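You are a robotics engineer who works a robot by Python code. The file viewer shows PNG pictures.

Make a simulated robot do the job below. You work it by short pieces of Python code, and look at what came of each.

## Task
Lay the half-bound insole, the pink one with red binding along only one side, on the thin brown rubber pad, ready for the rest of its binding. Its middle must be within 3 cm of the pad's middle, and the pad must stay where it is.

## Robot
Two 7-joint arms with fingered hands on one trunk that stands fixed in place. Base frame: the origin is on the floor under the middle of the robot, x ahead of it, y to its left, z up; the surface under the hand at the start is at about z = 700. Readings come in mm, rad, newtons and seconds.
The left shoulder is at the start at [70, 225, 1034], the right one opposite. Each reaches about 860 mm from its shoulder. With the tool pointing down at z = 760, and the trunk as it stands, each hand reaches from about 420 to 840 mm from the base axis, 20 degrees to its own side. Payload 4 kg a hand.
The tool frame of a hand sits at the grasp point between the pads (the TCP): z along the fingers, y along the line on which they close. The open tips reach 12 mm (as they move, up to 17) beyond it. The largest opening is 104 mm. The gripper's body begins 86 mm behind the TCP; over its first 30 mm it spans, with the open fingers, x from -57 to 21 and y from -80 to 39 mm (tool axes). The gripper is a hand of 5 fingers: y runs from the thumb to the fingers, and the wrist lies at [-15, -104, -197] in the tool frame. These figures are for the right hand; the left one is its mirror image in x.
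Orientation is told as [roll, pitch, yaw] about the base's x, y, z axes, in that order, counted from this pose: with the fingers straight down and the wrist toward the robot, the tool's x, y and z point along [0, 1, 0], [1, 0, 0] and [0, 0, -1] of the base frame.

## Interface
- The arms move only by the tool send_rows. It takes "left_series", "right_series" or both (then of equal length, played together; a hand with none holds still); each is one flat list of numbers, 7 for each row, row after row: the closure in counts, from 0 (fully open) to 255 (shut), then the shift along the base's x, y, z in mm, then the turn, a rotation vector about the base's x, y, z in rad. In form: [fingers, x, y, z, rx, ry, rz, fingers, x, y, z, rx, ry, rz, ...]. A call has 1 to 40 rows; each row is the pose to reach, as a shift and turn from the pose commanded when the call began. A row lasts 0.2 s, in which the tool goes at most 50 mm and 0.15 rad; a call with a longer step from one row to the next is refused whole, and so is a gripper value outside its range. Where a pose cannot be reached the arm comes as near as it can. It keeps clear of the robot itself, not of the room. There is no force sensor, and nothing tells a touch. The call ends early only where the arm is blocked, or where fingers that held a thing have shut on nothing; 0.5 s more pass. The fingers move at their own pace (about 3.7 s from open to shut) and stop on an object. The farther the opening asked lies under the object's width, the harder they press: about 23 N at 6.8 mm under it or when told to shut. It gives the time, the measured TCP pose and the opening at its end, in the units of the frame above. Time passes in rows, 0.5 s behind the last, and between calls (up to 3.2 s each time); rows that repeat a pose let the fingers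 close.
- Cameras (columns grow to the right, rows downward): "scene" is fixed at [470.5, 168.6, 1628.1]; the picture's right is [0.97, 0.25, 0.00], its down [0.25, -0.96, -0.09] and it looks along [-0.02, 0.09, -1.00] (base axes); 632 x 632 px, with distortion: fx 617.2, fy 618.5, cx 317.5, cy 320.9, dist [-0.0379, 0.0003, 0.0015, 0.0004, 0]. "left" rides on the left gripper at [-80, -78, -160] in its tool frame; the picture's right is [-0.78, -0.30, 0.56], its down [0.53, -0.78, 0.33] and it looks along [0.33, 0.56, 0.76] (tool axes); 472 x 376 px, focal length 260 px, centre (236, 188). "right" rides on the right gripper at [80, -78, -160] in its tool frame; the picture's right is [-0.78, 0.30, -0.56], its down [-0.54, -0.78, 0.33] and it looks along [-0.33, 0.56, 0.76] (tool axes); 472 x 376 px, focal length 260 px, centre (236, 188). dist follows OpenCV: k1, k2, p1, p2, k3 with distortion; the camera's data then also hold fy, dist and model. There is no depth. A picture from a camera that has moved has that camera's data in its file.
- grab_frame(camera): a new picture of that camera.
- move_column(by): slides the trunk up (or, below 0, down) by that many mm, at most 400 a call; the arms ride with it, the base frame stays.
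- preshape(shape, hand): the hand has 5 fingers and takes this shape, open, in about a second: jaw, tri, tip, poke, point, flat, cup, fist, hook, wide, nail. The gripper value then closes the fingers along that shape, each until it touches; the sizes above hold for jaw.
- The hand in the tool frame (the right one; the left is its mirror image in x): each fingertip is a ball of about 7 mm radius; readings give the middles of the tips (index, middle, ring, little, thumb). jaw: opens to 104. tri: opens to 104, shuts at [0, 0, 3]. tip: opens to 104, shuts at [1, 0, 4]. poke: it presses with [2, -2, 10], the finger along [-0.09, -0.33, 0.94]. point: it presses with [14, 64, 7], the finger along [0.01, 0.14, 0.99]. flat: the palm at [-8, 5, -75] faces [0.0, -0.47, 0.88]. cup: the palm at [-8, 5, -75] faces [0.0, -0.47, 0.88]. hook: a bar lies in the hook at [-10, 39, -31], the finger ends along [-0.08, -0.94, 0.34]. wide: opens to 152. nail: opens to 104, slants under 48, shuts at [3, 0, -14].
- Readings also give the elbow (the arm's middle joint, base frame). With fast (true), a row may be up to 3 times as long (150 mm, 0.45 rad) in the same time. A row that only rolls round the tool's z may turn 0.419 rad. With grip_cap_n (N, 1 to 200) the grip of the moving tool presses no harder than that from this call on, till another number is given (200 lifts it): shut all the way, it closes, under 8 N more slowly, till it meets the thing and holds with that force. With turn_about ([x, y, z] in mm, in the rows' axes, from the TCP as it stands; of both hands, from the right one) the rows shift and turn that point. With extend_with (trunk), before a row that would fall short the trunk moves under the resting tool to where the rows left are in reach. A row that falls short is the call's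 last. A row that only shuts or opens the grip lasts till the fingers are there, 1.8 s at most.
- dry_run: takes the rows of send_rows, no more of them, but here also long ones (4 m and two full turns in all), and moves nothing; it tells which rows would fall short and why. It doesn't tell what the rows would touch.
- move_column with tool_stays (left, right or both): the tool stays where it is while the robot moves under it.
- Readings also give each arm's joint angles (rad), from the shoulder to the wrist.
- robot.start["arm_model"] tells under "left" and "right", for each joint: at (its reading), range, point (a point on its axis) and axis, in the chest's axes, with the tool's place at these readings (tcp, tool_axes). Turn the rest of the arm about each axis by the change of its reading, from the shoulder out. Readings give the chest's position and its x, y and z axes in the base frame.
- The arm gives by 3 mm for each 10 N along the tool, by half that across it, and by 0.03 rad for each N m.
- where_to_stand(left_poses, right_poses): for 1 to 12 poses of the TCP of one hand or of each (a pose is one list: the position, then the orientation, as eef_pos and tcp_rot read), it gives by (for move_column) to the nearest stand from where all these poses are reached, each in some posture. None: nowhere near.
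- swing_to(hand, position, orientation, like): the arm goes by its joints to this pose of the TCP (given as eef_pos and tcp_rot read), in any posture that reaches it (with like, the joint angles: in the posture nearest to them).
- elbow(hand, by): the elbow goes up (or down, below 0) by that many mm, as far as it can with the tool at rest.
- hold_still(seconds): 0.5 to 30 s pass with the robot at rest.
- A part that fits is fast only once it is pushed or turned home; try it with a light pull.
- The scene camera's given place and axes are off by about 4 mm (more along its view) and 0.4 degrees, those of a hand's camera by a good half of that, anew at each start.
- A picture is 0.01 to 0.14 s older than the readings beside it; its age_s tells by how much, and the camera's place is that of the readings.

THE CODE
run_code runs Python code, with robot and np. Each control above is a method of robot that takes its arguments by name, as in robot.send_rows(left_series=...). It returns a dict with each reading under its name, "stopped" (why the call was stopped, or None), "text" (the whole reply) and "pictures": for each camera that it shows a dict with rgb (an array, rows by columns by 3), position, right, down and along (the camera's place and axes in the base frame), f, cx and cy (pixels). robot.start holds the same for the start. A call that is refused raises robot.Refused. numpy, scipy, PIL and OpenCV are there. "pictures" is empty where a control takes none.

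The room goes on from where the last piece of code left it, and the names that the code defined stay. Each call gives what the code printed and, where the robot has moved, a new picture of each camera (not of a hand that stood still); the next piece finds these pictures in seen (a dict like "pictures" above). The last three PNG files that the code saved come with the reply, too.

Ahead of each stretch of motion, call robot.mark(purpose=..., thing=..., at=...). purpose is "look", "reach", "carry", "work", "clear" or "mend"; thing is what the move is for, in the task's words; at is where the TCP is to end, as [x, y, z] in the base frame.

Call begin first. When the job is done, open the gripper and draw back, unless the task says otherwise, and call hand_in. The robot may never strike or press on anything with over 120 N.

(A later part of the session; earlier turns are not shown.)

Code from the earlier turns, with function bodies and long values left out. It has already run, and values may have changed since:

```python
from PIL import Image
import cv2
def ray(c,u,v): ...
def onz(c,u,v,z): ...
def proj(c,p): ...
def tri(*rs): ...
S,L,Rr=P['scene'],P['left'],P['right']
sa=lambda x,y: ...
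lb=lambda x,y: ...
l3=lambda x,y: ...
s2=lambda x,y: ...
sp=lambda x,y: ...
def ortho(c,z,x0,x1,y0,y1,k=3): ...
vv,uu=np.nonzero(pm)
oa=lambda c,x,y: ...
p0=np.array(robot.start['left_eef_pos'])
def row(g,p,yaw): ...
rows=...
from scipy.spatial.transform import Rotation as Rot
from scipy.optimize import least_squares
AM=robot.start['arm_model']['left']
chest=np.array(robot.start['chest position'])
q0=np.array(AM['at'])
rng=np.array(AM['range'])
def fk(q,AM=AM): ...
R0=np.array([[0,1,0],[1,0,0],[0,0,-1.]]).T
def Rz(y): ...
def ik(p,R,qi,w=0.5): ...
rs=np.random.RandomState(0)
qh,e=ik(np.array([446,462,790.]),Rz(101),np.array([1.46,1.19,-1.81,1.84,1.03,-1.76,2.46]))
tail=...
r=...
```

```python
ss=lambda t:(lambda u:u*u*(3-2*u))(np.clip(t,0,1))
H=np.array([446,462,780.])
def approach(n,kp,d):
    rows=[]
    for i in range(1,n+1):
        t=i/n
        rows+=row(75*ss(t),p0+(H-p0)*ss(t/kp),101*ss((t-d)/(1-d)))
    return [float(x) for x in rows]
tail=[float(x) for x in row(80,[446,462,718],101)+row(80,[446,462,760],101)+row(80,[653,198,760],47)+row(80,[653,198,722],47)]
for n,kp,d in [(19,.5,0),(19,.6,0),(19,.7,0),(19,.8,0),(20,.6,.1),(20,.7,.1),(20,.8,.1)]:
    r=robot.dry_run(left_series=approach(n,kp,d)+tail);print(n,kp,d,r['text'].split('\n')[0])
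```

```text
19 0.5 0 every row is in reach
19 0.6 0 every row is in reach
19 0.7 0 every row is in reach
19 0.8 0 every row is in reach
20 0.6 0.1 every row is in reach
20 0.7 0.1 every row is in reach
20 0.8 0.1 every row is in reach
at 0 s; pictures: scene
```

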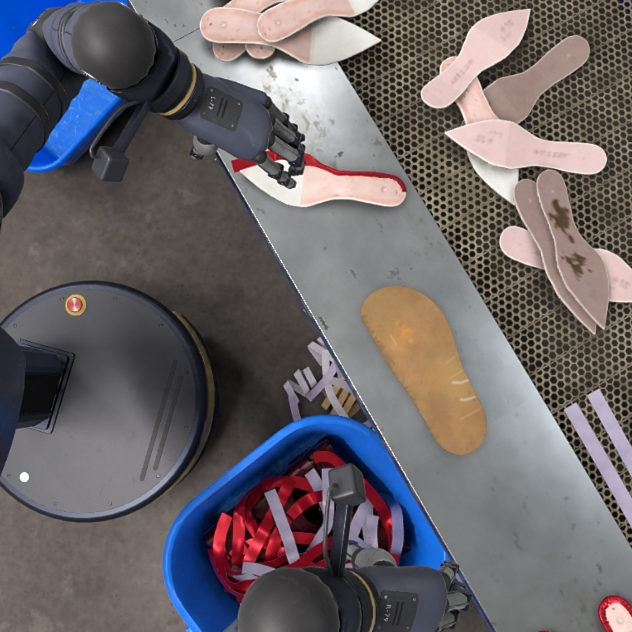

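```python
robot.mark(purpose="reach",thing="half-bound insole",at=[446,462,718])
r=robot.preshape(shape="tri",hand="left")
print(r['left_fingertips'],r['left_eef_pos'])
r=robot.send_rows(left_series=approach(19,.65,0));print(r['text'])
rH=r
```

```text
[[-9.6, 57.7, 3.6], [9.0, 58.6, 4.2], [25.4, -6.8, -51.9], [36.9, -9.4, -54.1], [0.4, -58.9, 1.7]] [324.0, 396.7, 900.6]
time: 5.0
left_eef_pos: [444.6, 461.9, 780.8]
left_tcp_rot: [-0.004, -0.001, 1.764]
left_opening: 74.3
left_shape: tri
left_fingertips: [[-7.9, 44.0, 3.9], [9.3, 43.8, 4.6], [25.8, -7.0, -55.6], [36.4, -7.8, -62.0], [0.4, -44.6, 3.1]]
left_joint angles: [1.18, 1.227, -1.278, 1.895, 0.965, -2.009, 2.323]
left_elbow: [190.4, 528.7, 992.0]
right_eef_pos: [602.5, 12.4, 963.9]
right_tcp_rot: [-0.001, 0.0, 0.001]
right_opening: 103.8
right_shape: jaw
right_fingertips: [[7.5, 58.2, 3.5], [-11.1, 59.0, 4.0], [-28.7, 58.6, 0.4], [-42.6, 57.1, -18.9], [-0.2, -59.1, 1.3]]
right_joint angles: [1.899, 0.255, -1.623, 1.491, -1.869, 1.417, -1.874]
right_elbow: [376.1, -288.6, 1136.6]
left joints allow a turn about the tool's z of: [5.061, -0.698]
trunk travel left (down, up): [-529.0, 411.0]
chest position: [-0.3, 0.7, 1034.0]
chest axes: [[1.0, 0.0001, -0.0002], [-0.0001, 1.0, -0.0001], [0.0002, 0.0001, 1.0]]
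at 5 s; pictures: scene, left
```

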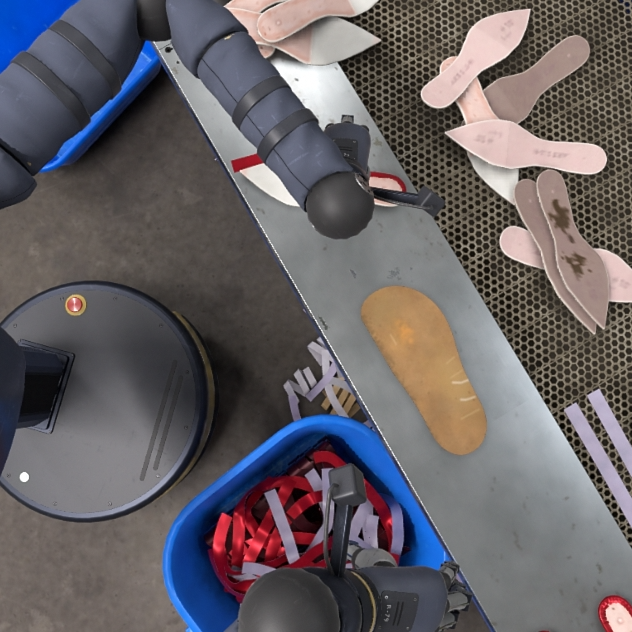

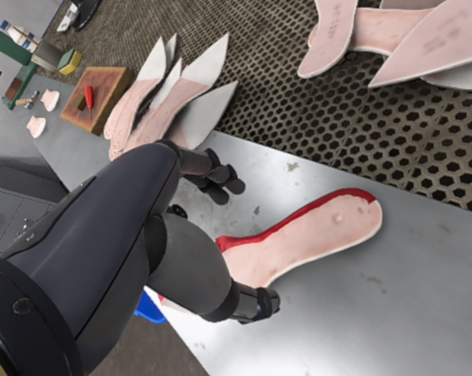

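```python
L2=seen['left'];print({a:b for a,b in L2.items() if a!='rgb'})
Image.fromarray(L2['rgb'][140:376,190:430]).resize((1200,1180),Image.LANCZOS).save('b.png')
a=ortho(L,702,360,560,350,570,4);b=ortho(L2,702,360,560,350,570,4)
Image.fromarray(np.hstack([a,b])).save('a.png')
```

```text
{'position': array([539. , 400.8, 940.5]), 'right': array([ 0.82, -0.14, -0.55]), 'down': array([-0.37, -0.87, -0.34]), 'along': array([-0.43,  0.48, -0.76]), 'f': 260.5, 'cx': 236.0, 'cy': 188.0, 'age_s': 0.052}
at 5 s; pictures: b.png, a.png
```

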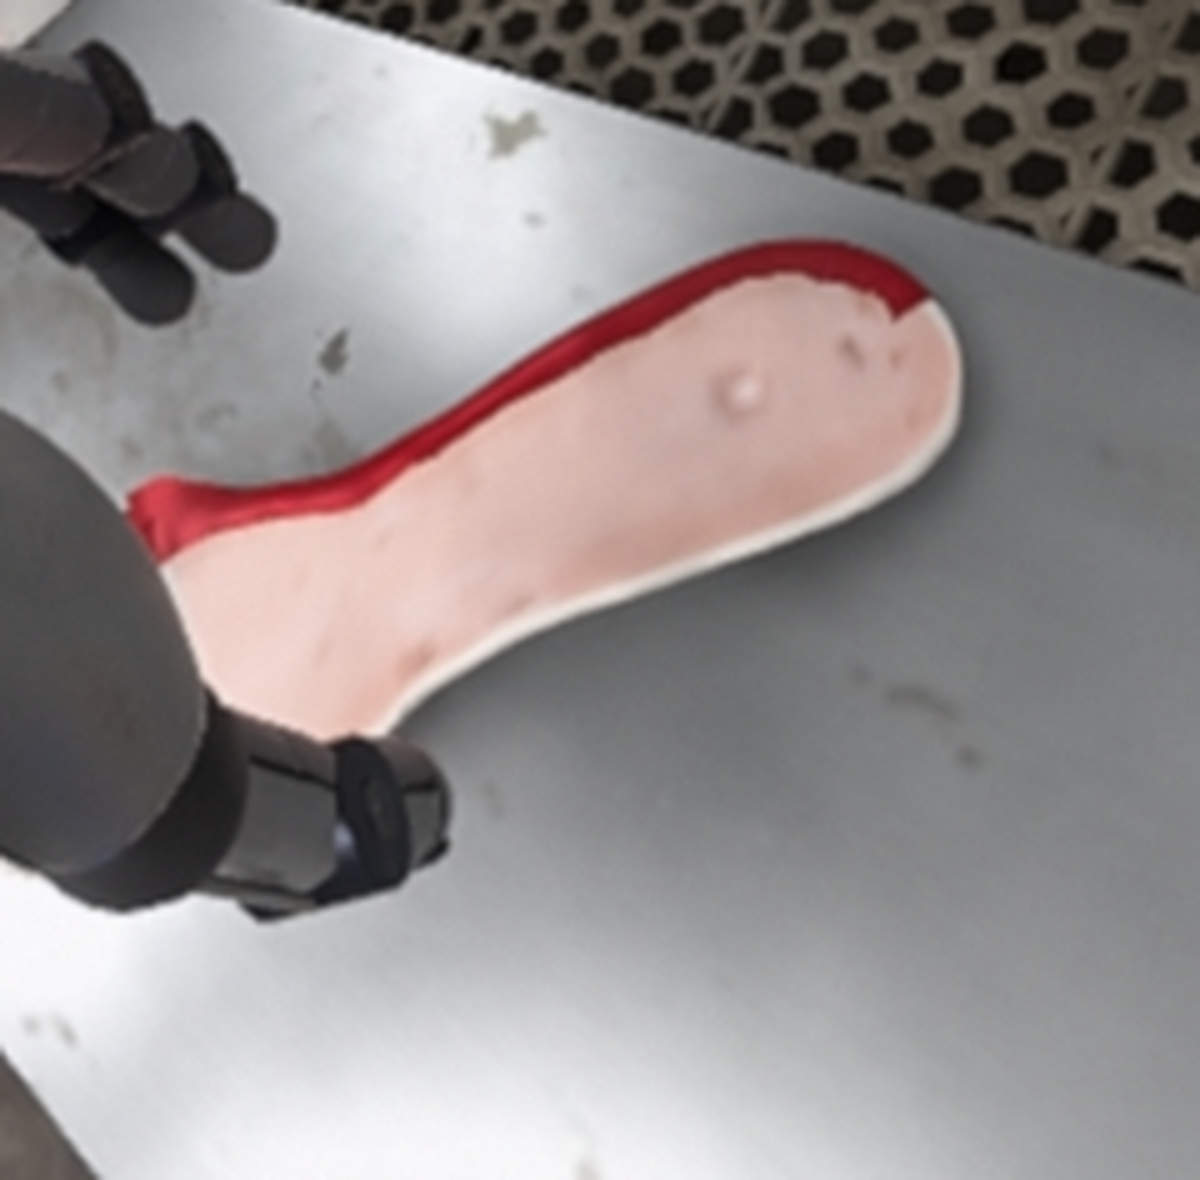

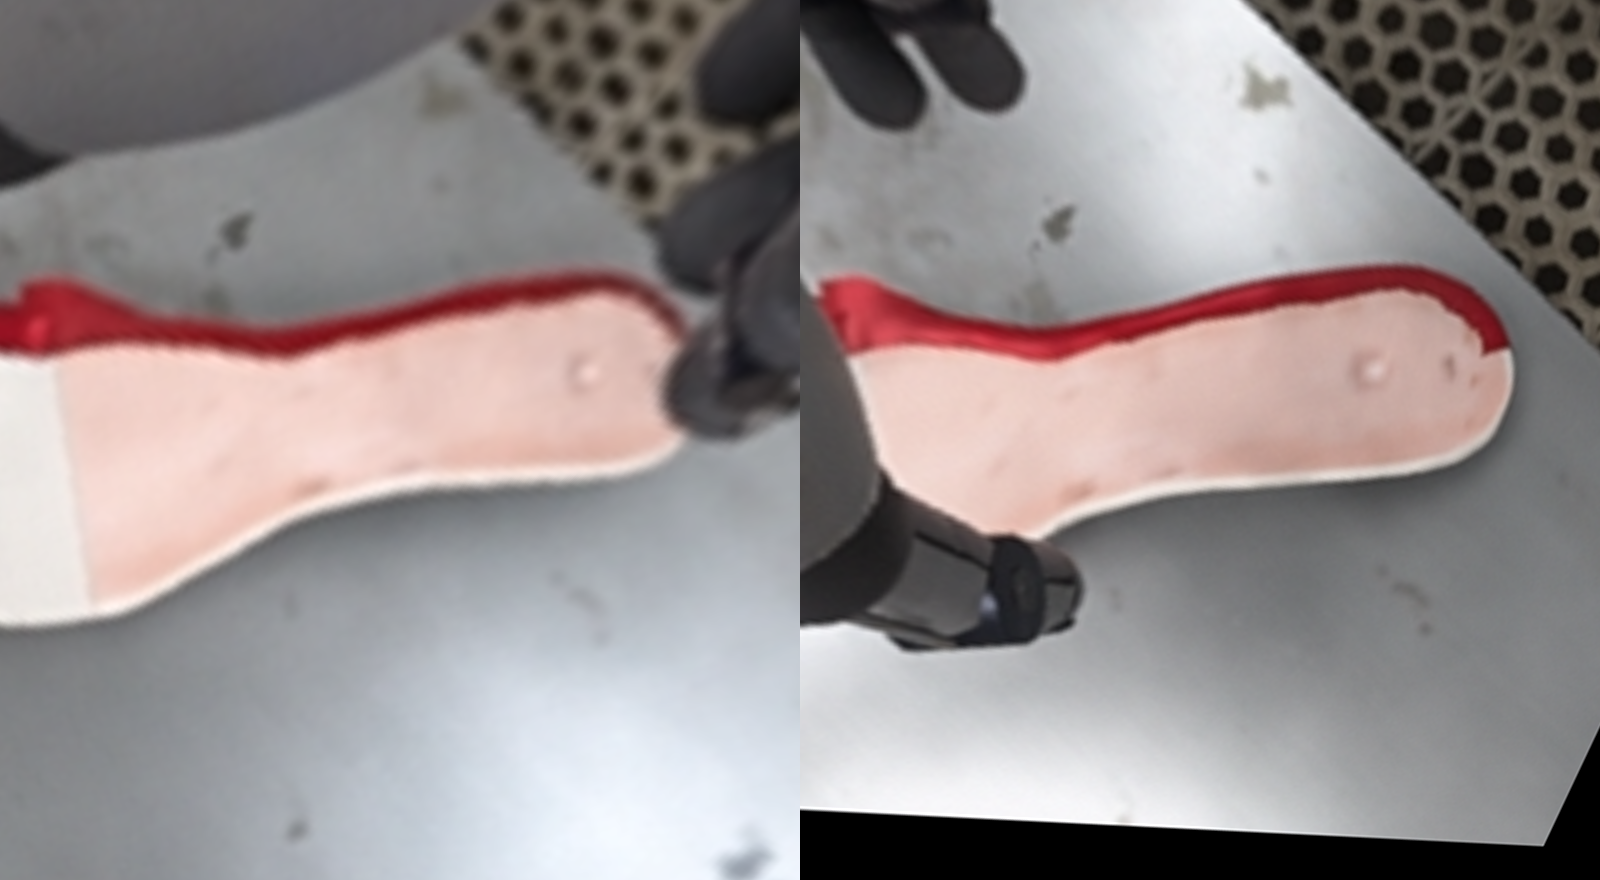

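```python
ob=lambda c,x,y:tuple(proj(c,[360+x/4,570-y/4,702]))
osn=lambda x,y:tuple(proj(S,[240+x/4,530-y/4,704]))
feats={ # name: (on table, {cam:uv})
'spot':(1,{'S':sa(703,219),'L':ob(L,236,231),'L2':ob(L2,259,223)}),
'blot':(1,{'S':sa(887,158),'L':ob(L,443,97),'L2':ob(L2,466,90)}),
'dot':(1,{'S':sa(870,227),'L':ob(L,441,184),'L2':ob(L2,462,176)}),
'dot2':(1,{'S':sa(908,606),'L':ob(L,602,637),'L2':ob(L2,626,629)}),
'smear':(1,{'S':sa(903,575),'L':ob(L,586,598),'L2':ob(L2,611,592)}),
'dot3':(1,{'S':sa(667,517),'L':ob(L,291,606),'L2':ob(L2,316,599)}),
'dot4':(1,{'S':sa(625,692),'L':lb(636,184)}),
's1':(1,{'S':s2(706,546),'L':l3(920,461)}),
's2':(1,{'S':s2(789,546),'L':l3(849,403)}),
's3':(1,{'S':s2(646,645),'L':l3(1098,392)}),
'm1':(0,{'S':sp(560,563),'L':l3(956,129),'R':l3(55,466)}),
'm2':(0,{'S':sp(602,649),'L':l3(973,91),'R':l3(133,465)}),
'rivet':(0,{'S':sa(924,397),'L':ob(L,587,372),'L2':ob(L2,575,370)}),
'w1':(0,{'S':osn(750,332),'L':ob(L,312,487),'L2':ob(L2,281,489)}),
'w2':(0,{'S':osn(835,315),'L':ob(L,405,467),'L2':ob(L2,370,471)}),
'w3':(0,{'S':osn(738,238),'L':ob(L,303,392),'L2':ob(L2,269,392)}),
'notch':(0,{'S':osn(720,210),'L':ob(L,285,358),'L2':ob(L2,250,360)}),
}
cams={'S':S,'L':L,'L2':L2,'R':Rr}
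for n,(t,o) in feats.items():
    if 'L2' in o: print(n,tri(ray(L,*o['L']),ray(L2,*o['L2'])))
def toolR(r): return Rot.from_euler('xyz',r['left_tcp_rot']).as_matrix()@R0
def tips(r): return np.array(r['left_fingertips'])@toolR(r).T+np.array(r['left_eef_pos'])
T=tips(rH);print(T)
for i in (0,1,4):
    uv=proj(L2,T[i]);print(i,(uv-[190,140]+.5)*5-.5, 7/np.linalg.norm(T[i]-L2['position'])*260*5)
def adj(c,x):
    B=np.array([c['right'],c['down'],c['along']]).T
    B2=B@Rot.from_rotvec(x[3:6]).as_matrix()
    d=dict(c);d['position']=c['position']+B@x[:3];d['right'],d['down'],d['along']=B2.T;return d
names=list(feats)
X0=np.array([tri(*[ray(cams[k],*uv) for k,uv in feats[n][1].items()])[0] for n in names])
def getc(x): return {'S':adj(S,x[:6]),'L':adj(adj(L,x[6:12]),x[19:25]),'L2':adj(adj(L2,x[6:12]),x[25:31]),'R':adj(Rr,x[12:18])}
def res(x):
    C=getc(x);X=x[31:].reshape(-1,3);o=[]
    for n,p in zip(names,X):
        for k,uv in feats[n][1].items(): o+=list((proj(C[k],p)-uv)/0.4)
        if feats[n][0]: o.append((p[2]-x[18])/0.1)
    o+=list(x[:6]/[3,3,5,.005,.005,.005])+list(x[6:12]/[2,2,2,.003,.003,.003])+list(x[12:18]/[2,2,2,.003,.003,.003])
    o+=list(x[19:31]/([.4,.4,.4,.001,.001,.001]*2))
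    return np.array(o)
x0=np.r_[np.zeros(18),700,np.zeros(12),X0.ravel()]
f=least_squares(res,x0,x_scale='jac');x=f.x
cov=np.linalg.inv(f.jac.T@f.jac)
np.set_printoptions(precision=4)
print(f.cost,x[:18].reshape(3,6),'table',x[18],cov[18,18]**.5)
for n,p in zip(names,x[31:].reshape(-1,3)):print(n,p.round(1))
xb=x
```

```text
spot (array([422. , 516.4, 695.9]), [0.7, 0.7])
blot (array([475. , 550.6, 695.6]), [0.6, 0.6])
dot (array([474.1, 528.2, 696.2]), [0.7, 0.7])
dot2 (array([515.9, 412.9, 694.7]), [0.2, 0.2])
smear (array([511.9, 422.7, 694.5]), [0.0, 0.0])
dot3 (array([436.2, 420.6, 695.3]), [0.2, 0.2])
rivet (array([504.3, 475.9, 705.4]), [0.4, 0.4])
w1 (array([433.9, 445.8, 709.7]), [0.4, 0.4])
w2 (array([455.8, 450. , 711. ]), [0.2, 0.2])
w3 (array([431.3, 468.9, 710.4]), [0.5, 0.5])
notch (array([426.8, 476.8, 710.6]), [0.3, 0.3])
[[443.92 506.6  776.98]
 [427.08 503.11 776.21]
 [420.42 449.98 836.29]
 [410.14 447.15 842.65]
 [452.78 418.06 777.65]]
0 [218.59 233.39] 41.98623422480978
1 [143.42 289.35] 40.70249953270623
4 [361.56 792.22] 49.171085005592076
16.657370425046224 [[ 2.2474 -1.6022  7.0201  0.0028  0.005  -0.0052]
 [-4.4468 -0.4041  1.3233  0.0009 -0.0016  0.0008]
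 [ 3.8352  0.807   3.1618 -0.001   0.0051 -0.0001]] table 705.6675182578016 2.4625502705820836
spot [421.2 515.5 705.7]
blot [472.1 548.8 705.7]
dot [471.6 526.9 705.7]
dot2 [512.1 414.6 705.7]
smear [508.3 423.8 705.7]
dot3 [435.  422.1 705.7]
dot4 [436.3 366.5 705.7]
s1 [486.7 341.2 705.7]
s2 [547.2 357.3 705.7]
s3 [462.5 256.8 705.7]
m1 [668.6 220.9 709.4]
m2 [687.1 199.7 708.2]
rivet [500.9 475.6 715.8]
w1 [432.7 446.7 719.3]
w2 [453.9 450.7 720.6]
w3 [430.1 469.3 719.9]
notch [425.7 476.7 720. ]
at 5 s; pictures: none, as the robot has not moved
```

```python
T0=tips(robot.start)
print((proj(L,T0[0])-[180,150]+.5)*5-.5,(proj(L,T0[1])-[180,150]+.5)*5-.5,7/np.linalg.norm(T0[0]-L['position'])*1300)
l2=lambda x,y:np.array((190+(x+.5)/5-.5,140+(y+.5)/5-.5))
def res2(x):
    c2=adj(L2,x[6:12]);c1=adj(L,x[6:12])
    return np.r_[res(x),(proj(c2,T[0])-l2(235,230))/1,(proj(c2,T[1])-l2(153,284))/1,(proj(c1,T0[0])-lb(245,118))/1,(proj(c1,T0[1])-lb(173,174))/1]
f=least_squares(res2,xb,x_scale='jac');x=f.x;cov=np.linalg.inv(f.jac.T@f.jac)
print(f.cost,x[:18].reshape(3,6),'table',x[18],cov[18,18]**.5,f.fun[-8:])
for n,p in zip(names,x[31:].reshape(-1,3)):print(n,p.round(1))
xb=x;C=getc(x);zt=x[18]
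for u in [(250,487),(330,470),(400,436),(470,393),(550,342),(650,286)]: print('bound',onz(C['L2'],*l2(*u),zt+15).round(1))
for u in [(400,712),(450,672),(500,640),(560,613),(640,586),(720,557)]: print('free',onz(C['L2'],*l2(*u),zt+14).round(1))
Image.fromarray(ortho(C['L2'],zt+15,380,540,410,520,6)).save('a.png')
```

```text
[235.7258 123.9771] [161.9681 175.0693] 40.30693582841589
19.487901390390455 [[ 2.2888 -1.1189  7.6514  0.0019  0.0051 -0.0055]
 [-2.0263  0.7494  3.23    0.0009 -0.0015  0.0004]
 [ 4.5914  1.6771  3.8837 -0.0018  0.0062 -0.0006]] table 701.3220580781314 1.242011562771803 [-0.4638 -0.0278  0.6191  0.5632  0.7681  0.3584  0.1519 -0.4423]
spot [421.3 515.7 701.3]
blot [472.5 549.1 701.3]
dot [472.  527.1 701.3]
dot2 [512.7 414.3 701.3]
smear [508.9 423.5 701.3]
dot3 [435.2 421.9 701.3]
dot4 [436.6 366.  701.3]
s1 [487.1 340.7 701.3]
s2 [547.9 356.9 701.3]
s3 [462.9 256.  701.3]
m1 [669.8 220.1 705.2]
m2 [688.4 198.7 703.9]
rivet [501.4 475.6 711.4]
w1 [433.  446.6 715. ]
w2 [454.2 450.6 716.3]
w3 [430.3 469.3 715.6]
notch [425.9 476.7 715.7]
bound [403.7 487.1 716.3]
bound [422.5 484.9 716.3]
bound [438.8 486.8 716.3]
bound [454.7 490.2 716.3]
bound [472.2 494.4 716.3]
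bound [492.6 497.9 716.3]
free [427.1 437.8 715.3]
free [438.3 442.3 715.3]
free [448.9 445.4 715.3]
free [460.7 447.2 715.3]
free [475.4 448.1 715.3]
free [489.4 449.3 715.3]
at 5 s; pictures: a.png
```

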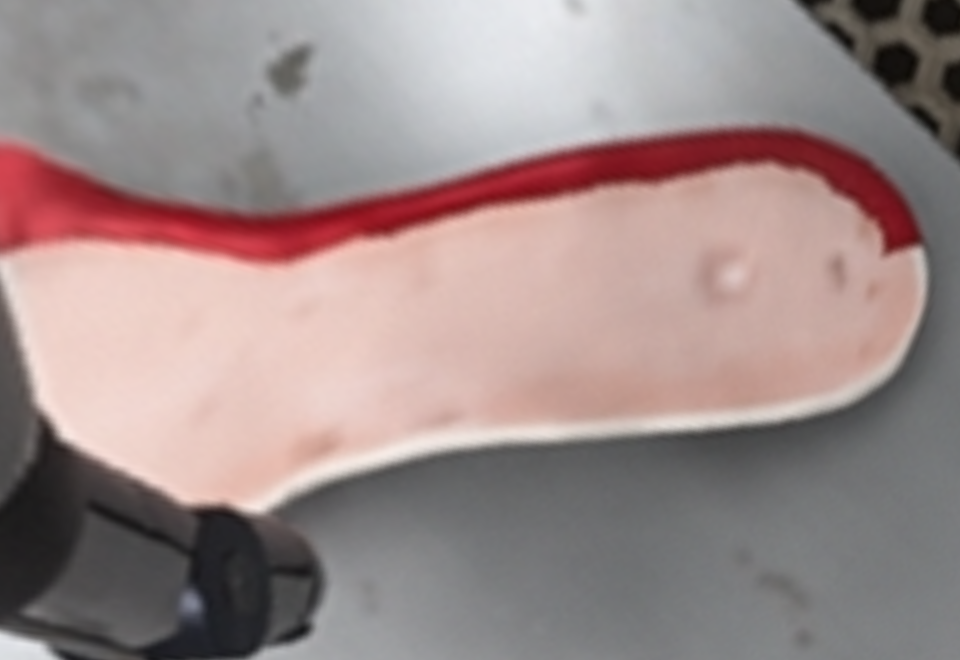

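```python
def line(d,n,g0,g1,yaw=0):
    rows=[]
    for i in range(1,n+1):
        u=ss(i/n);rows+=[g0+(g1-g0)*u,*(np.array(d)*u),0,0,np.radians(yaw)*u]
    return [float(x) for x in rows]
robot.mark(purpose="reach",thing="half-bound insole",at=[446,466,715])
r=robot.send_rows(left_series=line([0,4,-65],7,75,105));print(r['text']);rG=r
```

```text
time: 6.8
left_eef_pos: [445.6, 466.2, 715.8]
left_tcp_rot: [-0.004, -0.001, 1.764]
left_opening: 63.1
left_shape: tri
left_fingertips: [[-8.8, 37.9, 4.0], [9.1, 37.8, 3.8], [25.4, -6.8, -55.0], [35.6, -8.2, -61.6], [-0.4, -38.5, 2.9]]
left_joint angles: [1.056, 1.197, -1.318, 1.833, 0.89, -1.873, 2.368]
left_elbow: [193.4, 524.5, 972.5]
right_eef_pos: [602.4, 12.4, 963.7]
right_tcp_rot: [-0.001, 0.0, 0.001]
right_opening: 103.8
right_shape: jaw
right_fingertips: [[7.5, 58.2, 3.5], [-11.1, 59.0, 4.0], [-28.7, 58.6, 0.4], [-42.6, 57.1, -18.9], [-0.2, -59.1, 1.3]]
right_joint angles: [1.899, 0.255, -1.623, 1.491, -1.869, 1.417, -1.874]
right_elbow: [376.1, -288.6, 1136.6]
left joints allow a turn about the tool's z of: [1.745, -0.698]
trunk travel left (down, up): [-529.0, 411.0]
chest position: [-0.4, 0.7, 1034.0]
chest axes: [[1.0, 0.0, -0.0001], [0.0, 1.0, -0.0001], [0.0001, 0.0001, 1.0]]
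at 7 s; pictures: scene, left
```

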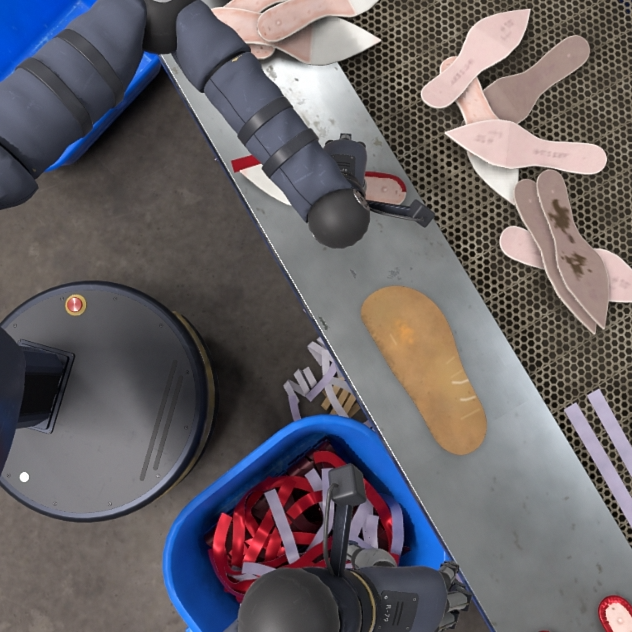

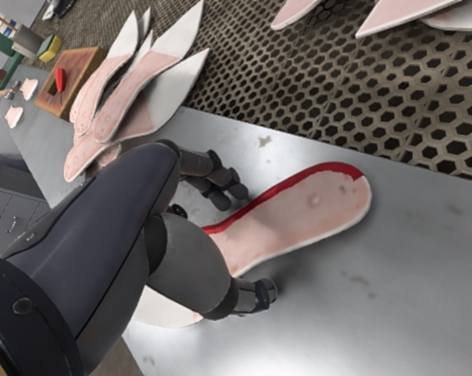

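```python
L3=seen['left'];c3=adj(L3,xb[6:12])
im=cv2.resize(L3['rgb'][120:340,170:400],None,fx=5,fy=5,interpolation=cv2.INTER_CUBIC)
for n,p in zip(names,xb[31:].reshape(-1,3)):
    u=((proj(c3,p)-[170,120]+.5)*5-.5).astype(int);cv2.circle(im,tuple(int(a) for a in u),12,(0,255,0),1)
Image.fromarray(im).save('a.png');print(tips(rG))
```

```text
[[446.9742 505.0914 711.8731]
 [429.4258 501.5561 712.0014]
 [421.773  454.5535 770.6911]
 [412.0071 451.2097 777.2489]
 [453.3955 428.4982 712.8631]]
at 7 s; pictures: a.png
```

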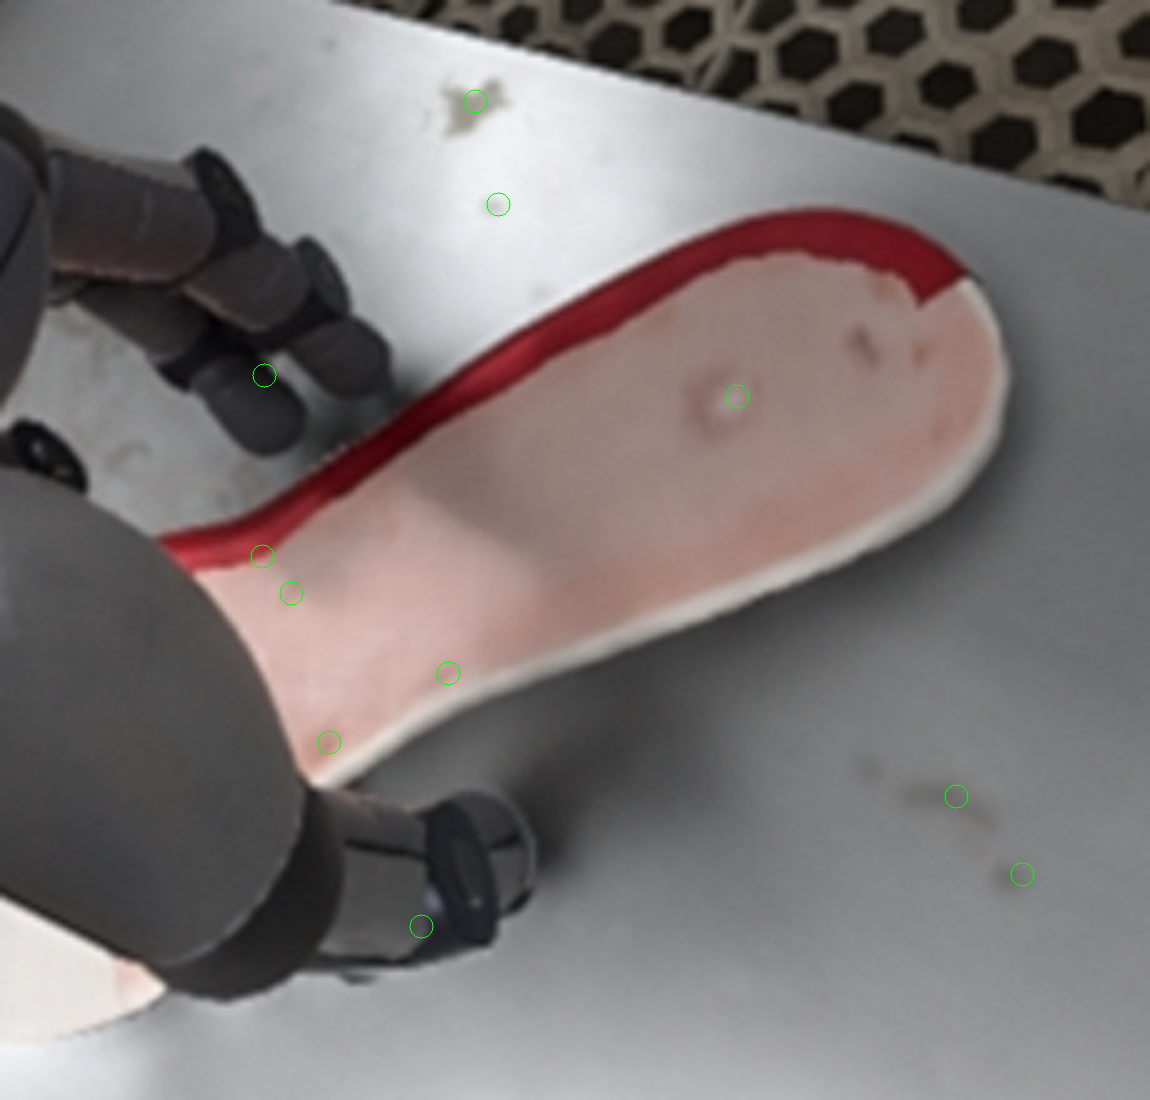

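```python
r=robot.send_rows(left_series=[120,0,0,-2,0,0,0, 255,0,0,-2,0,0,0],grip_cap_n=10);print(r['text']);rC=r
```

```text
time: 8.7
left_eef_pos: [445.7, 465.2, 712.5]
left_tcp_rot: [-0.004, 0.001, 1.764]
left_opening: 32.7
left_shape: tri
left_fingertips: [[-7.9, 21.3, 3.4], [9.3, 20.6, 2.8], [24.7, -7.1, -58.4], [35.9, -8.3, -64.0], [-0.2, -22.0, 1.9]]
left_joint angles: [1.052, 1.196, -1.319, 1.833, 0.888, -1.868, 2.372]
left_elbow: [190.6, 525.9, 970.1]
right_eef_pos: [602.4, 12.4, 963.8]
right_tcp_rot: [-0.001, 0.0, 0.001]
right_opening: 103.8
right_shape: jaw
right_fingertips: [[7.5, 58.2, 3.5], [-11.1, 59.0, 4.0], [-28.7, 58.6, 0.4], [-42.6, 57.1, -18.9], [-0.2, -59.1, 1.3]]
right_joint angles: [1.899, 0.255, -1.623, 1.491, -1.869, 1.417, -1.874]
right_elbow: [376.1, -288.6, 1136.6]
left joints allow a turn about the tool's z of: [1.745, -0.698]
trunk travel left (down, up): [-529.0, 411.0]
chest position: [-0.4, 0.8, 1034.0]
chest axes: [[1.0, 0.0, -0.0001], [0.0, 1.0, -0.0002], [0.0001, 0.0002, 1.0]]
at 9 s; pictures: scene, left
```

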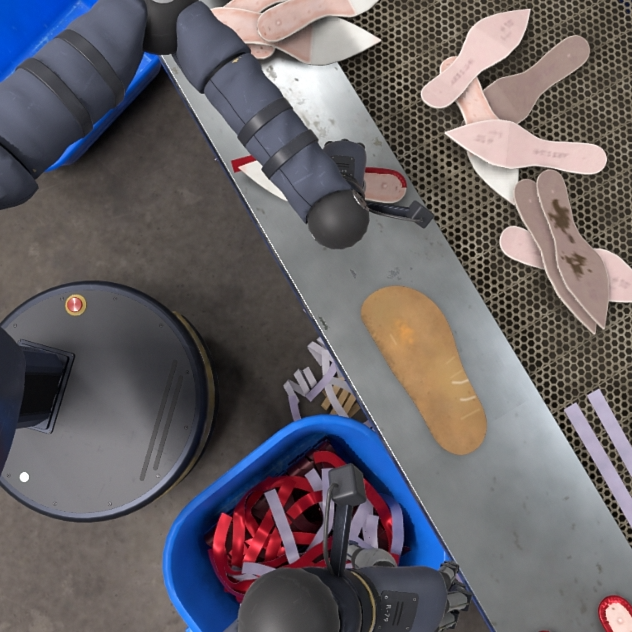

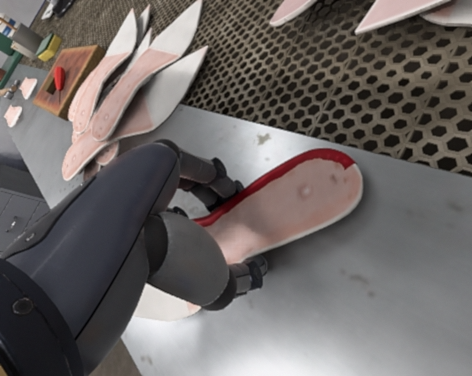

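```python
L4=seen['left'];S4=seen['scene']
g=robot.grab_frame(camera='left');print(g['text'])
L5=g['pictures']['left']
Image.fromarray(cv2.resize(L5['rgb'][120:340,130:400],None,fx=5,fy=5,interpolation=cv2.INTER_CUBIC)).save('a.png')
Image.fromarray(S4['rgb'][110:270,200:440]).resize((1200,800),Image.LANCZOS).save('b.png')
```

```text
taken
at 9 s; pictures: a.png, b.png
```

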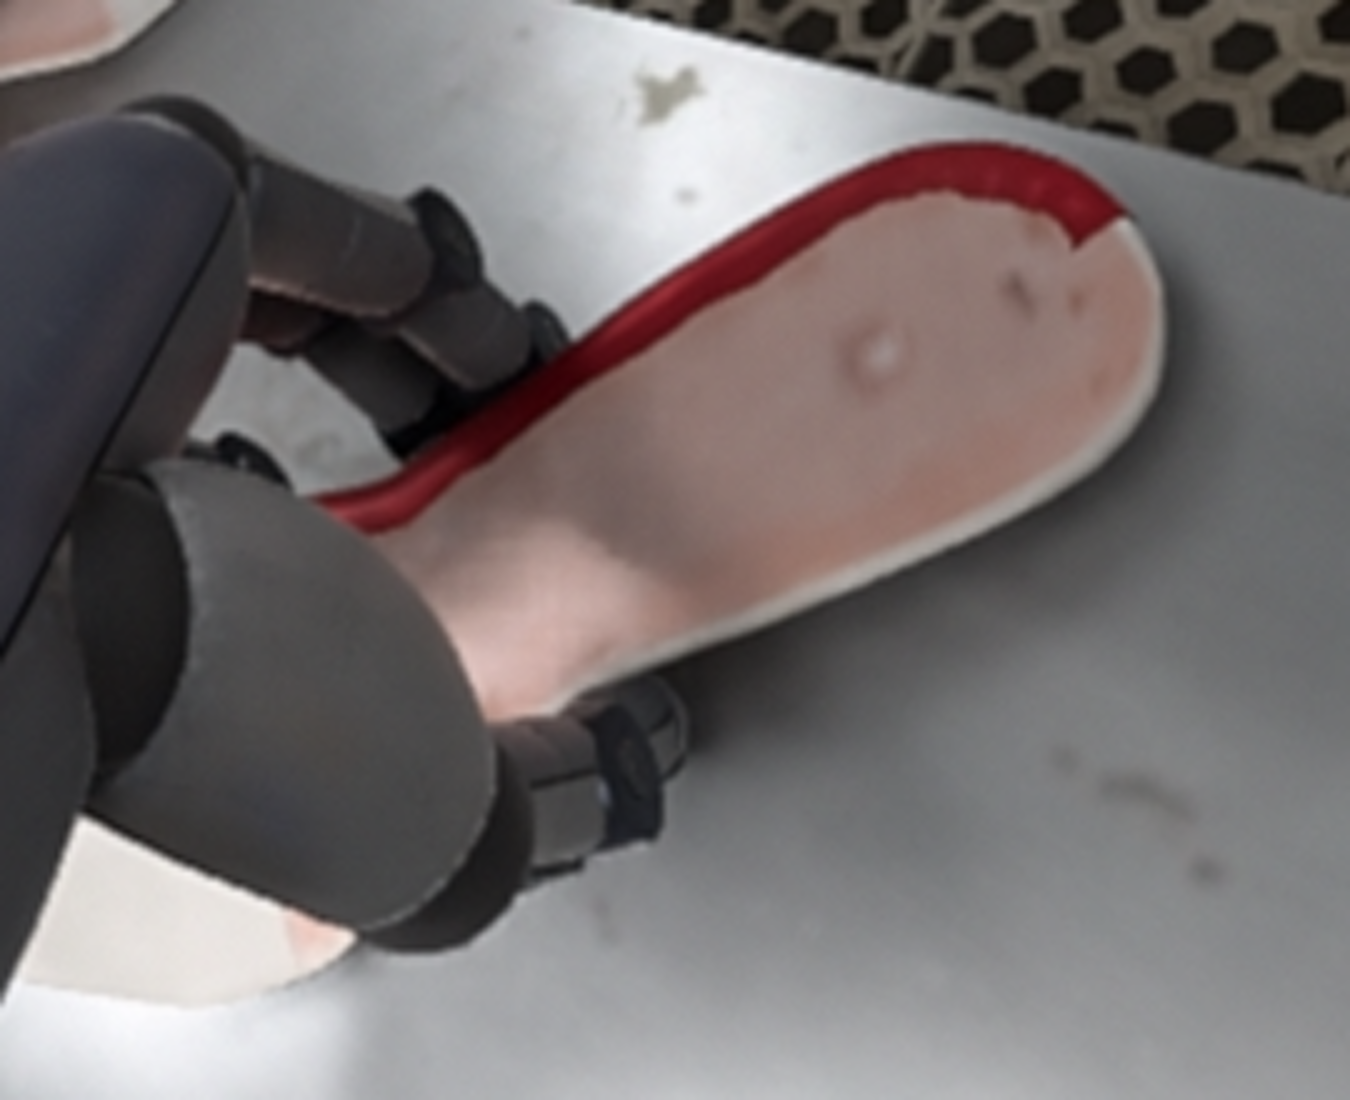

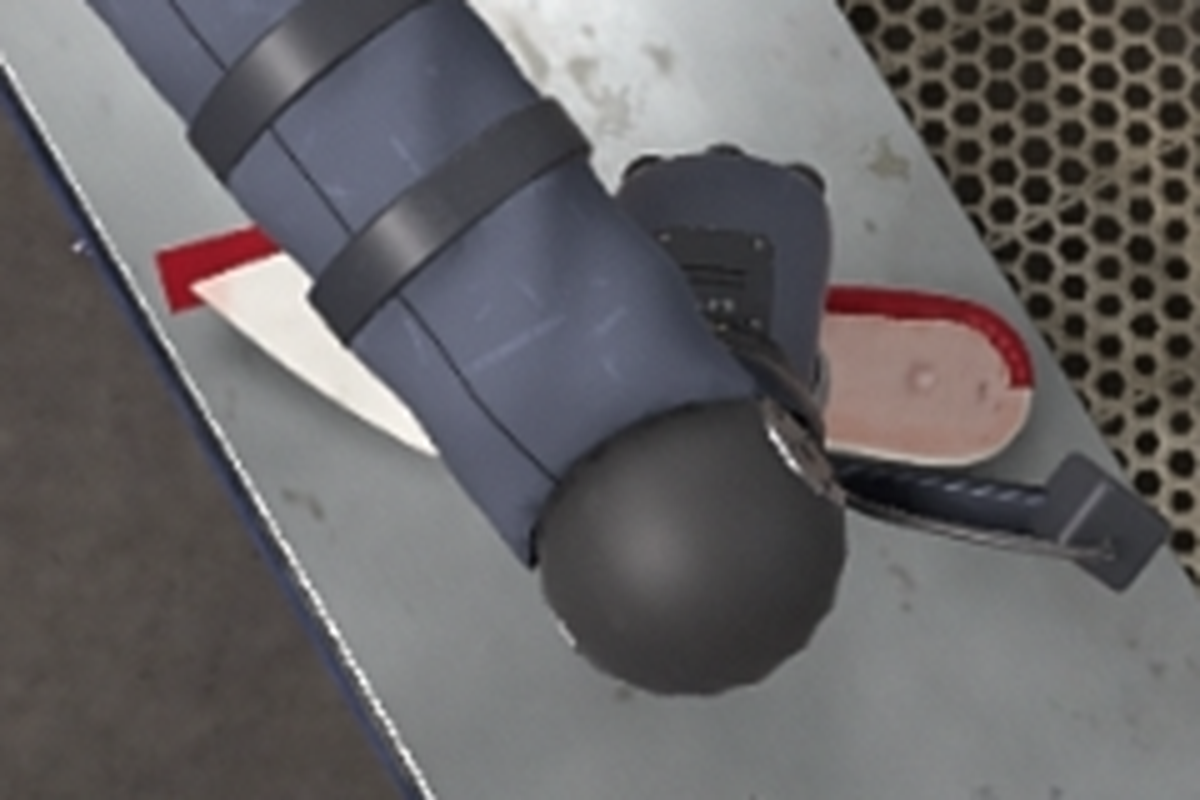

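```python
Sc=C['S']
pp=np.array([onz(Sc,u,v,zt+3) for u,v in zip(uu,vv)])
pc=pp.mean(0);w,V=np.linalg.eigh(np.cov(pp[:,:2].T));q=(pp[:,:2]-pc[:2])@V
pbox=pc[:2]+V@((q.min(0)+q.max(0))/2)
toe=onz(Sc,*sa(200,303),zt+13);heel=onz(Sc,*sa(1032,410),zt+5)
print(pc,pbox,np.degrees(np.arctan2(V[1,1],V[0,1])),toe,heel,(toe+heel)/2,np.degrees(np.arctan2(*(heel-toe)[[1,0]])))
robot.mark(purpose="carry",thing="half-bound insole",at=[660,203,716])
r=robot.send_rows(left_series=line([0,0,35],6,255,255));print(r['text']);rL=r
```

```text
[627.4281 235.7192 704.3221] [633.8168 234.5468] 133.75515461889182 [282.0058 446.0097 714.3221] [534.2058 481.8583 706.3221] [408.1058 463.934  710.3221] 8.090040114892929
time: 10.3
left_eef_pos: [444.9, 466.1, 747.7]
left_tcp_rot: [-0.004, 0.001, 1.764]
left_opening: 29.7
left_shape: tri
left_fingertips: [[-9.4, 19.7, 2.7], [8.5, 18.3, 2.4], [25.0, -4.7, -64.6], [36.7, -6.3, -71.5], [-0.2, -22.0, 1.9]]
left_joint angles: [1.1, 1.216, -1.276, 1.869, 0.923, -1.943, 2.34]
left_elbow: [193.0, 530.6, 979.2]
right_eef_pos: [602.4, 12.4, 963.8]
right_tcp_rot: [-0.001, 0.0, 0.001]
right_opening: 103.8
right_shape: jaw
right_fingertips: [[7.5, 58.2, 3.5], [-11.1, 59.0, 4.0], [-28.7, 58.6, 0.4], [-42.6, 57.1, -18.9], [-0.2, -59.1, 1.3]]
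right_joint angles: [1.899, 0.255, -1.623, 1.491, -1.869, 1.417, -1.874]
right_elbow: [376.1, -288.6, 1136.6]
left joints allow a turn about the tool's z of: [5.061, -0.698]
trunk travel left (down, up): [-529.0, 411.0]
chest position: [-0.4, 0.8, 1034.0]
chest axes: [[1.0, 0.0, -0.0001], [0.0, 1.0, -0.0002], [0.0001, 0.0002, 1.0]]
at 10 s; pictures: scene, left
```

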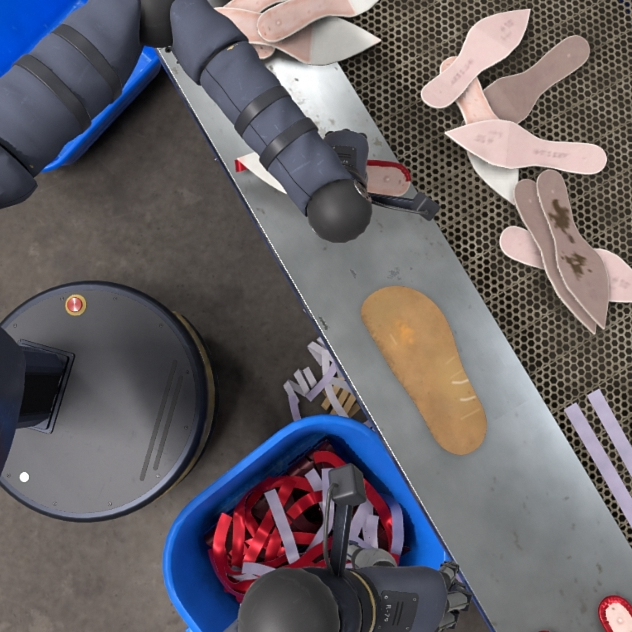

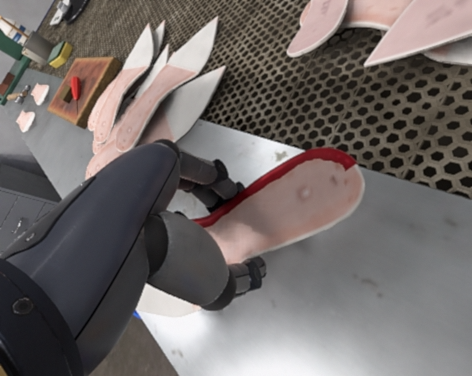

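```python
L6=seen['left'];S6=seen['scene']
Image.fromarray(cv2.resize(L6['rgb'][120:340,130:400],None,fx=5,fy=5,interpolation=cv2.INTER_CUBIC)).save('a.png')
Image.fromarray(S6['rgb'][110:270,200:440]).resize((1200,800),Image.LANCZOS).save('b.png')
r=robot.dry_run(left_series=line([212,-262,0],18,255,255,-54)+[255,212,-262,-33,0,0,float(np.radians(-54))]);print(r['text'])
```

```text
every row is in reach
left fingertips at the last pose, as now bent (base frame): [[678.0, 212.0, 712.0], [663.0, 223.0, 713.0], [637.0, 218.0, 781.0], [627.0, 225.0, 786.0], [643.0, 187.0, 712.0]]
at 14 s; pictures: scene, a.png, b.png
```

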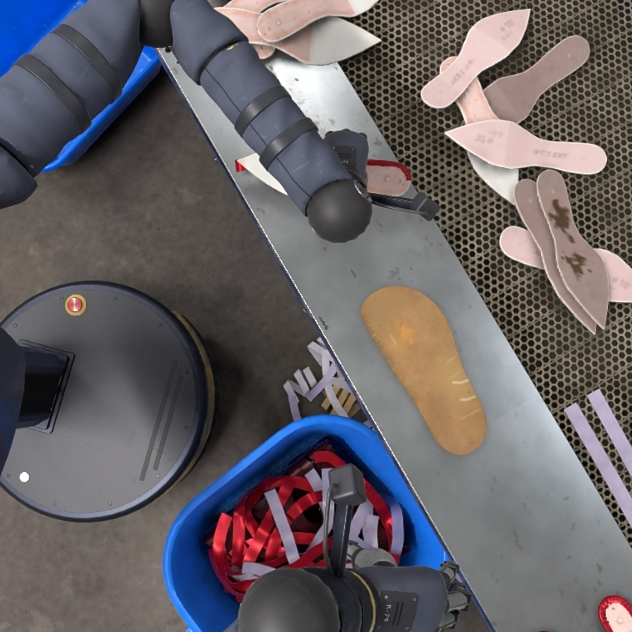

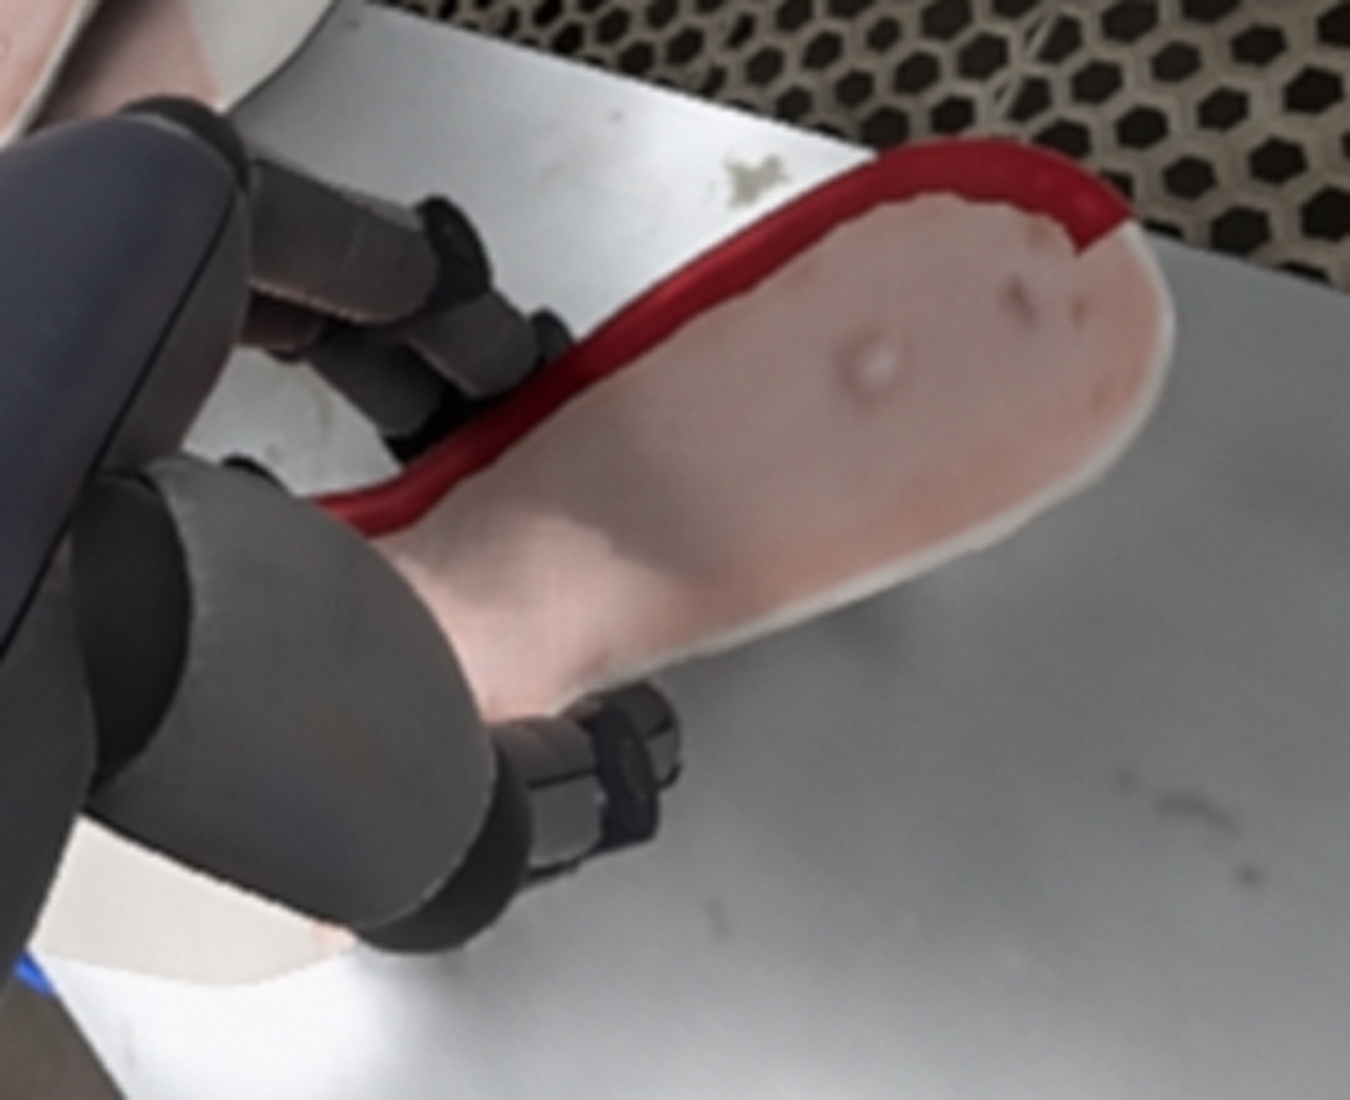

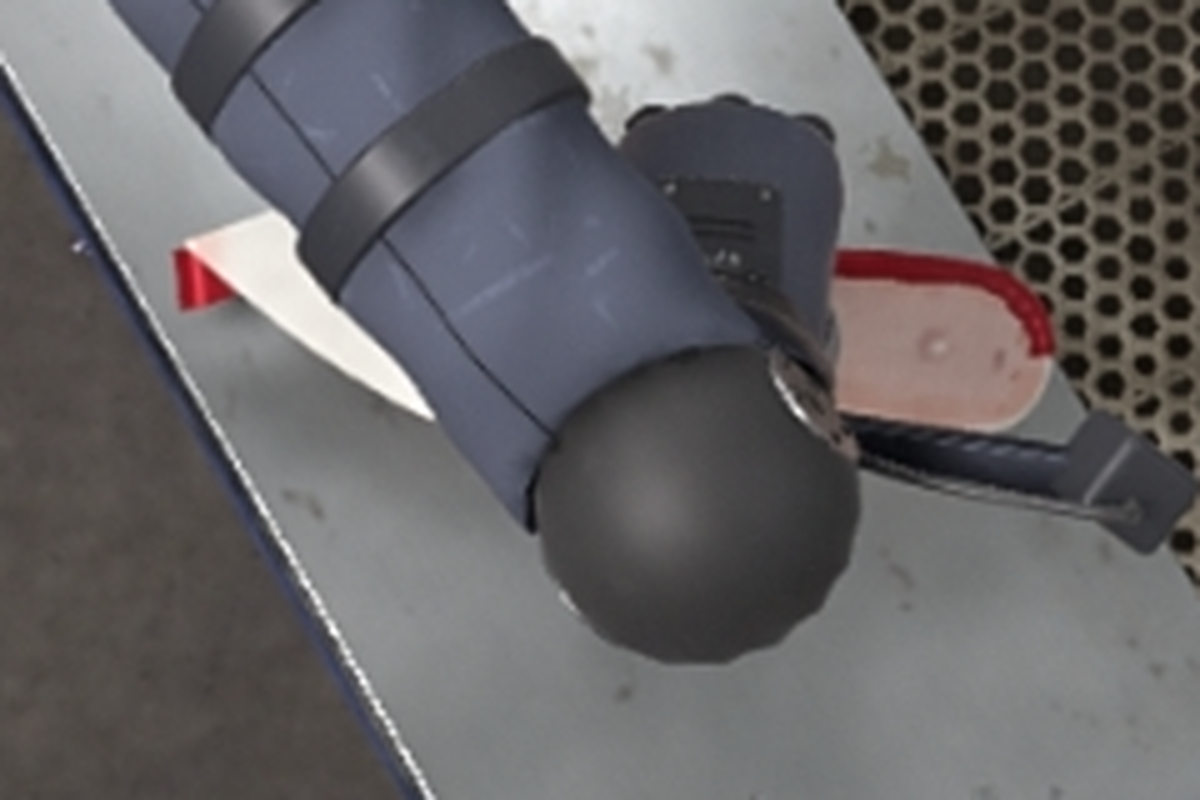

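```python
toe=onz(Sc,*sa(185,243),756);heel=onz(Sc,*sa(1052,352),748)
cur=np.array(rL['left_eef_pos'])
ang=np.degrees(np.arctan2(*(heel-toe)[[1,0]]));dy=-46.2-ang
off=Rot.from_euler('z',dy,degrees=True).apply((toe+heel)/2-cur)[:2]
tgt=np.array([632,234.])-off;print(toe,heel,ang,dy,tgt)
n=20;rows=[];B1=np.array([605,355.])
for i in range(1,n+1):
    t=i/n;u=ss(t)
    xy=(1-u)**2*cur[:2]+2*u*(1-u)*B1+u*u*tgt
    z=cur[2]+6*np.sin(np.pi*min(t/.6,1))**2+(722-cur[2])*ss((t-.5)/.5)
    rows+=[255,*(xy-cur[:2]),z-cur[2],0,0,np.radians(dy)*ss(t/.75)]
rows=[float(a) for a in rows]
d=robot.dry_run(left_series=rows);print(d['text'])
if d['text'].startswith('every row'):
    robot.mark(purpose="carry",thing="half-bound insole",at=[float(tgt[0]),float(tgt[1]),717])
    r=robot.send_rows(left_series=rows);print(r['text']);rP=r
```

```text
[281.6668 449.5142 756.    ] [532.8133 486.0813 748.    ] 8.284085314055554 -54.484085314055555 [652.4959 202.3603]
every row is in reach
left fingertips at the last pose, as now bent (base frame): [[673.0, 210.0, 720.0], [659.0, 221.0, 721.0], [632.0, 216.0, 789.0], [623.0, 224.0, 794.0], [638.0, 186.0, 720.0]]
time: 17.9
left_eef_pos: [653.2, 201.2, 720.8]
left_tcp_rot: [-0.004, -0.005, 0.812]
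left_opening: 28.8
left_shape: tri
left_fingertips: [[-8.7, 19.0, 3.2], [9.6, 18.3, 2.2], [24.7, -3.6, -65.9], [36.8, -5.3, -71.8], [0.9, -21.8, 1.6]]
left_joint angles: [1.258, 0.489, -1.436, 1.377, 0.66, -1.587, 1.709]
left_elbow: [359.2, 362.7, 947.6]
right_eef_pos: [602.5, 12.4, 963.6]
right_tcp_rot: [-0.001, 0.0, 0.001]
right_opening: 103.8
right_shape: jaw
right_fingertips: [[7.5, 58.2, 3.5], [-11.1, 59.0, 4.0], [-28.7, 58.6, 0.4], [-42.6, 57.1, -18.9], [-0.2, -59.1, 1.3]]
right_joint angles: [1.899, 0.255, -1.623, 1.491, -1.869, 1.417, -1.874]
right_elbow: [377.5, -289.4, 1137.3]
left joints allow a turn about the tool's z of: [2.618, -1.222]
trunk travel left (down, up): [-529.0, 411.0]
chest position: [0.5, -0.3, 1034.1]
chest axes: [[1.0, 0.0, -0.0003], [0.0, 1.0, -0.0001], [0.0003, 0.0001, 1.0]]
at 18 s; pictures: scene, left
```

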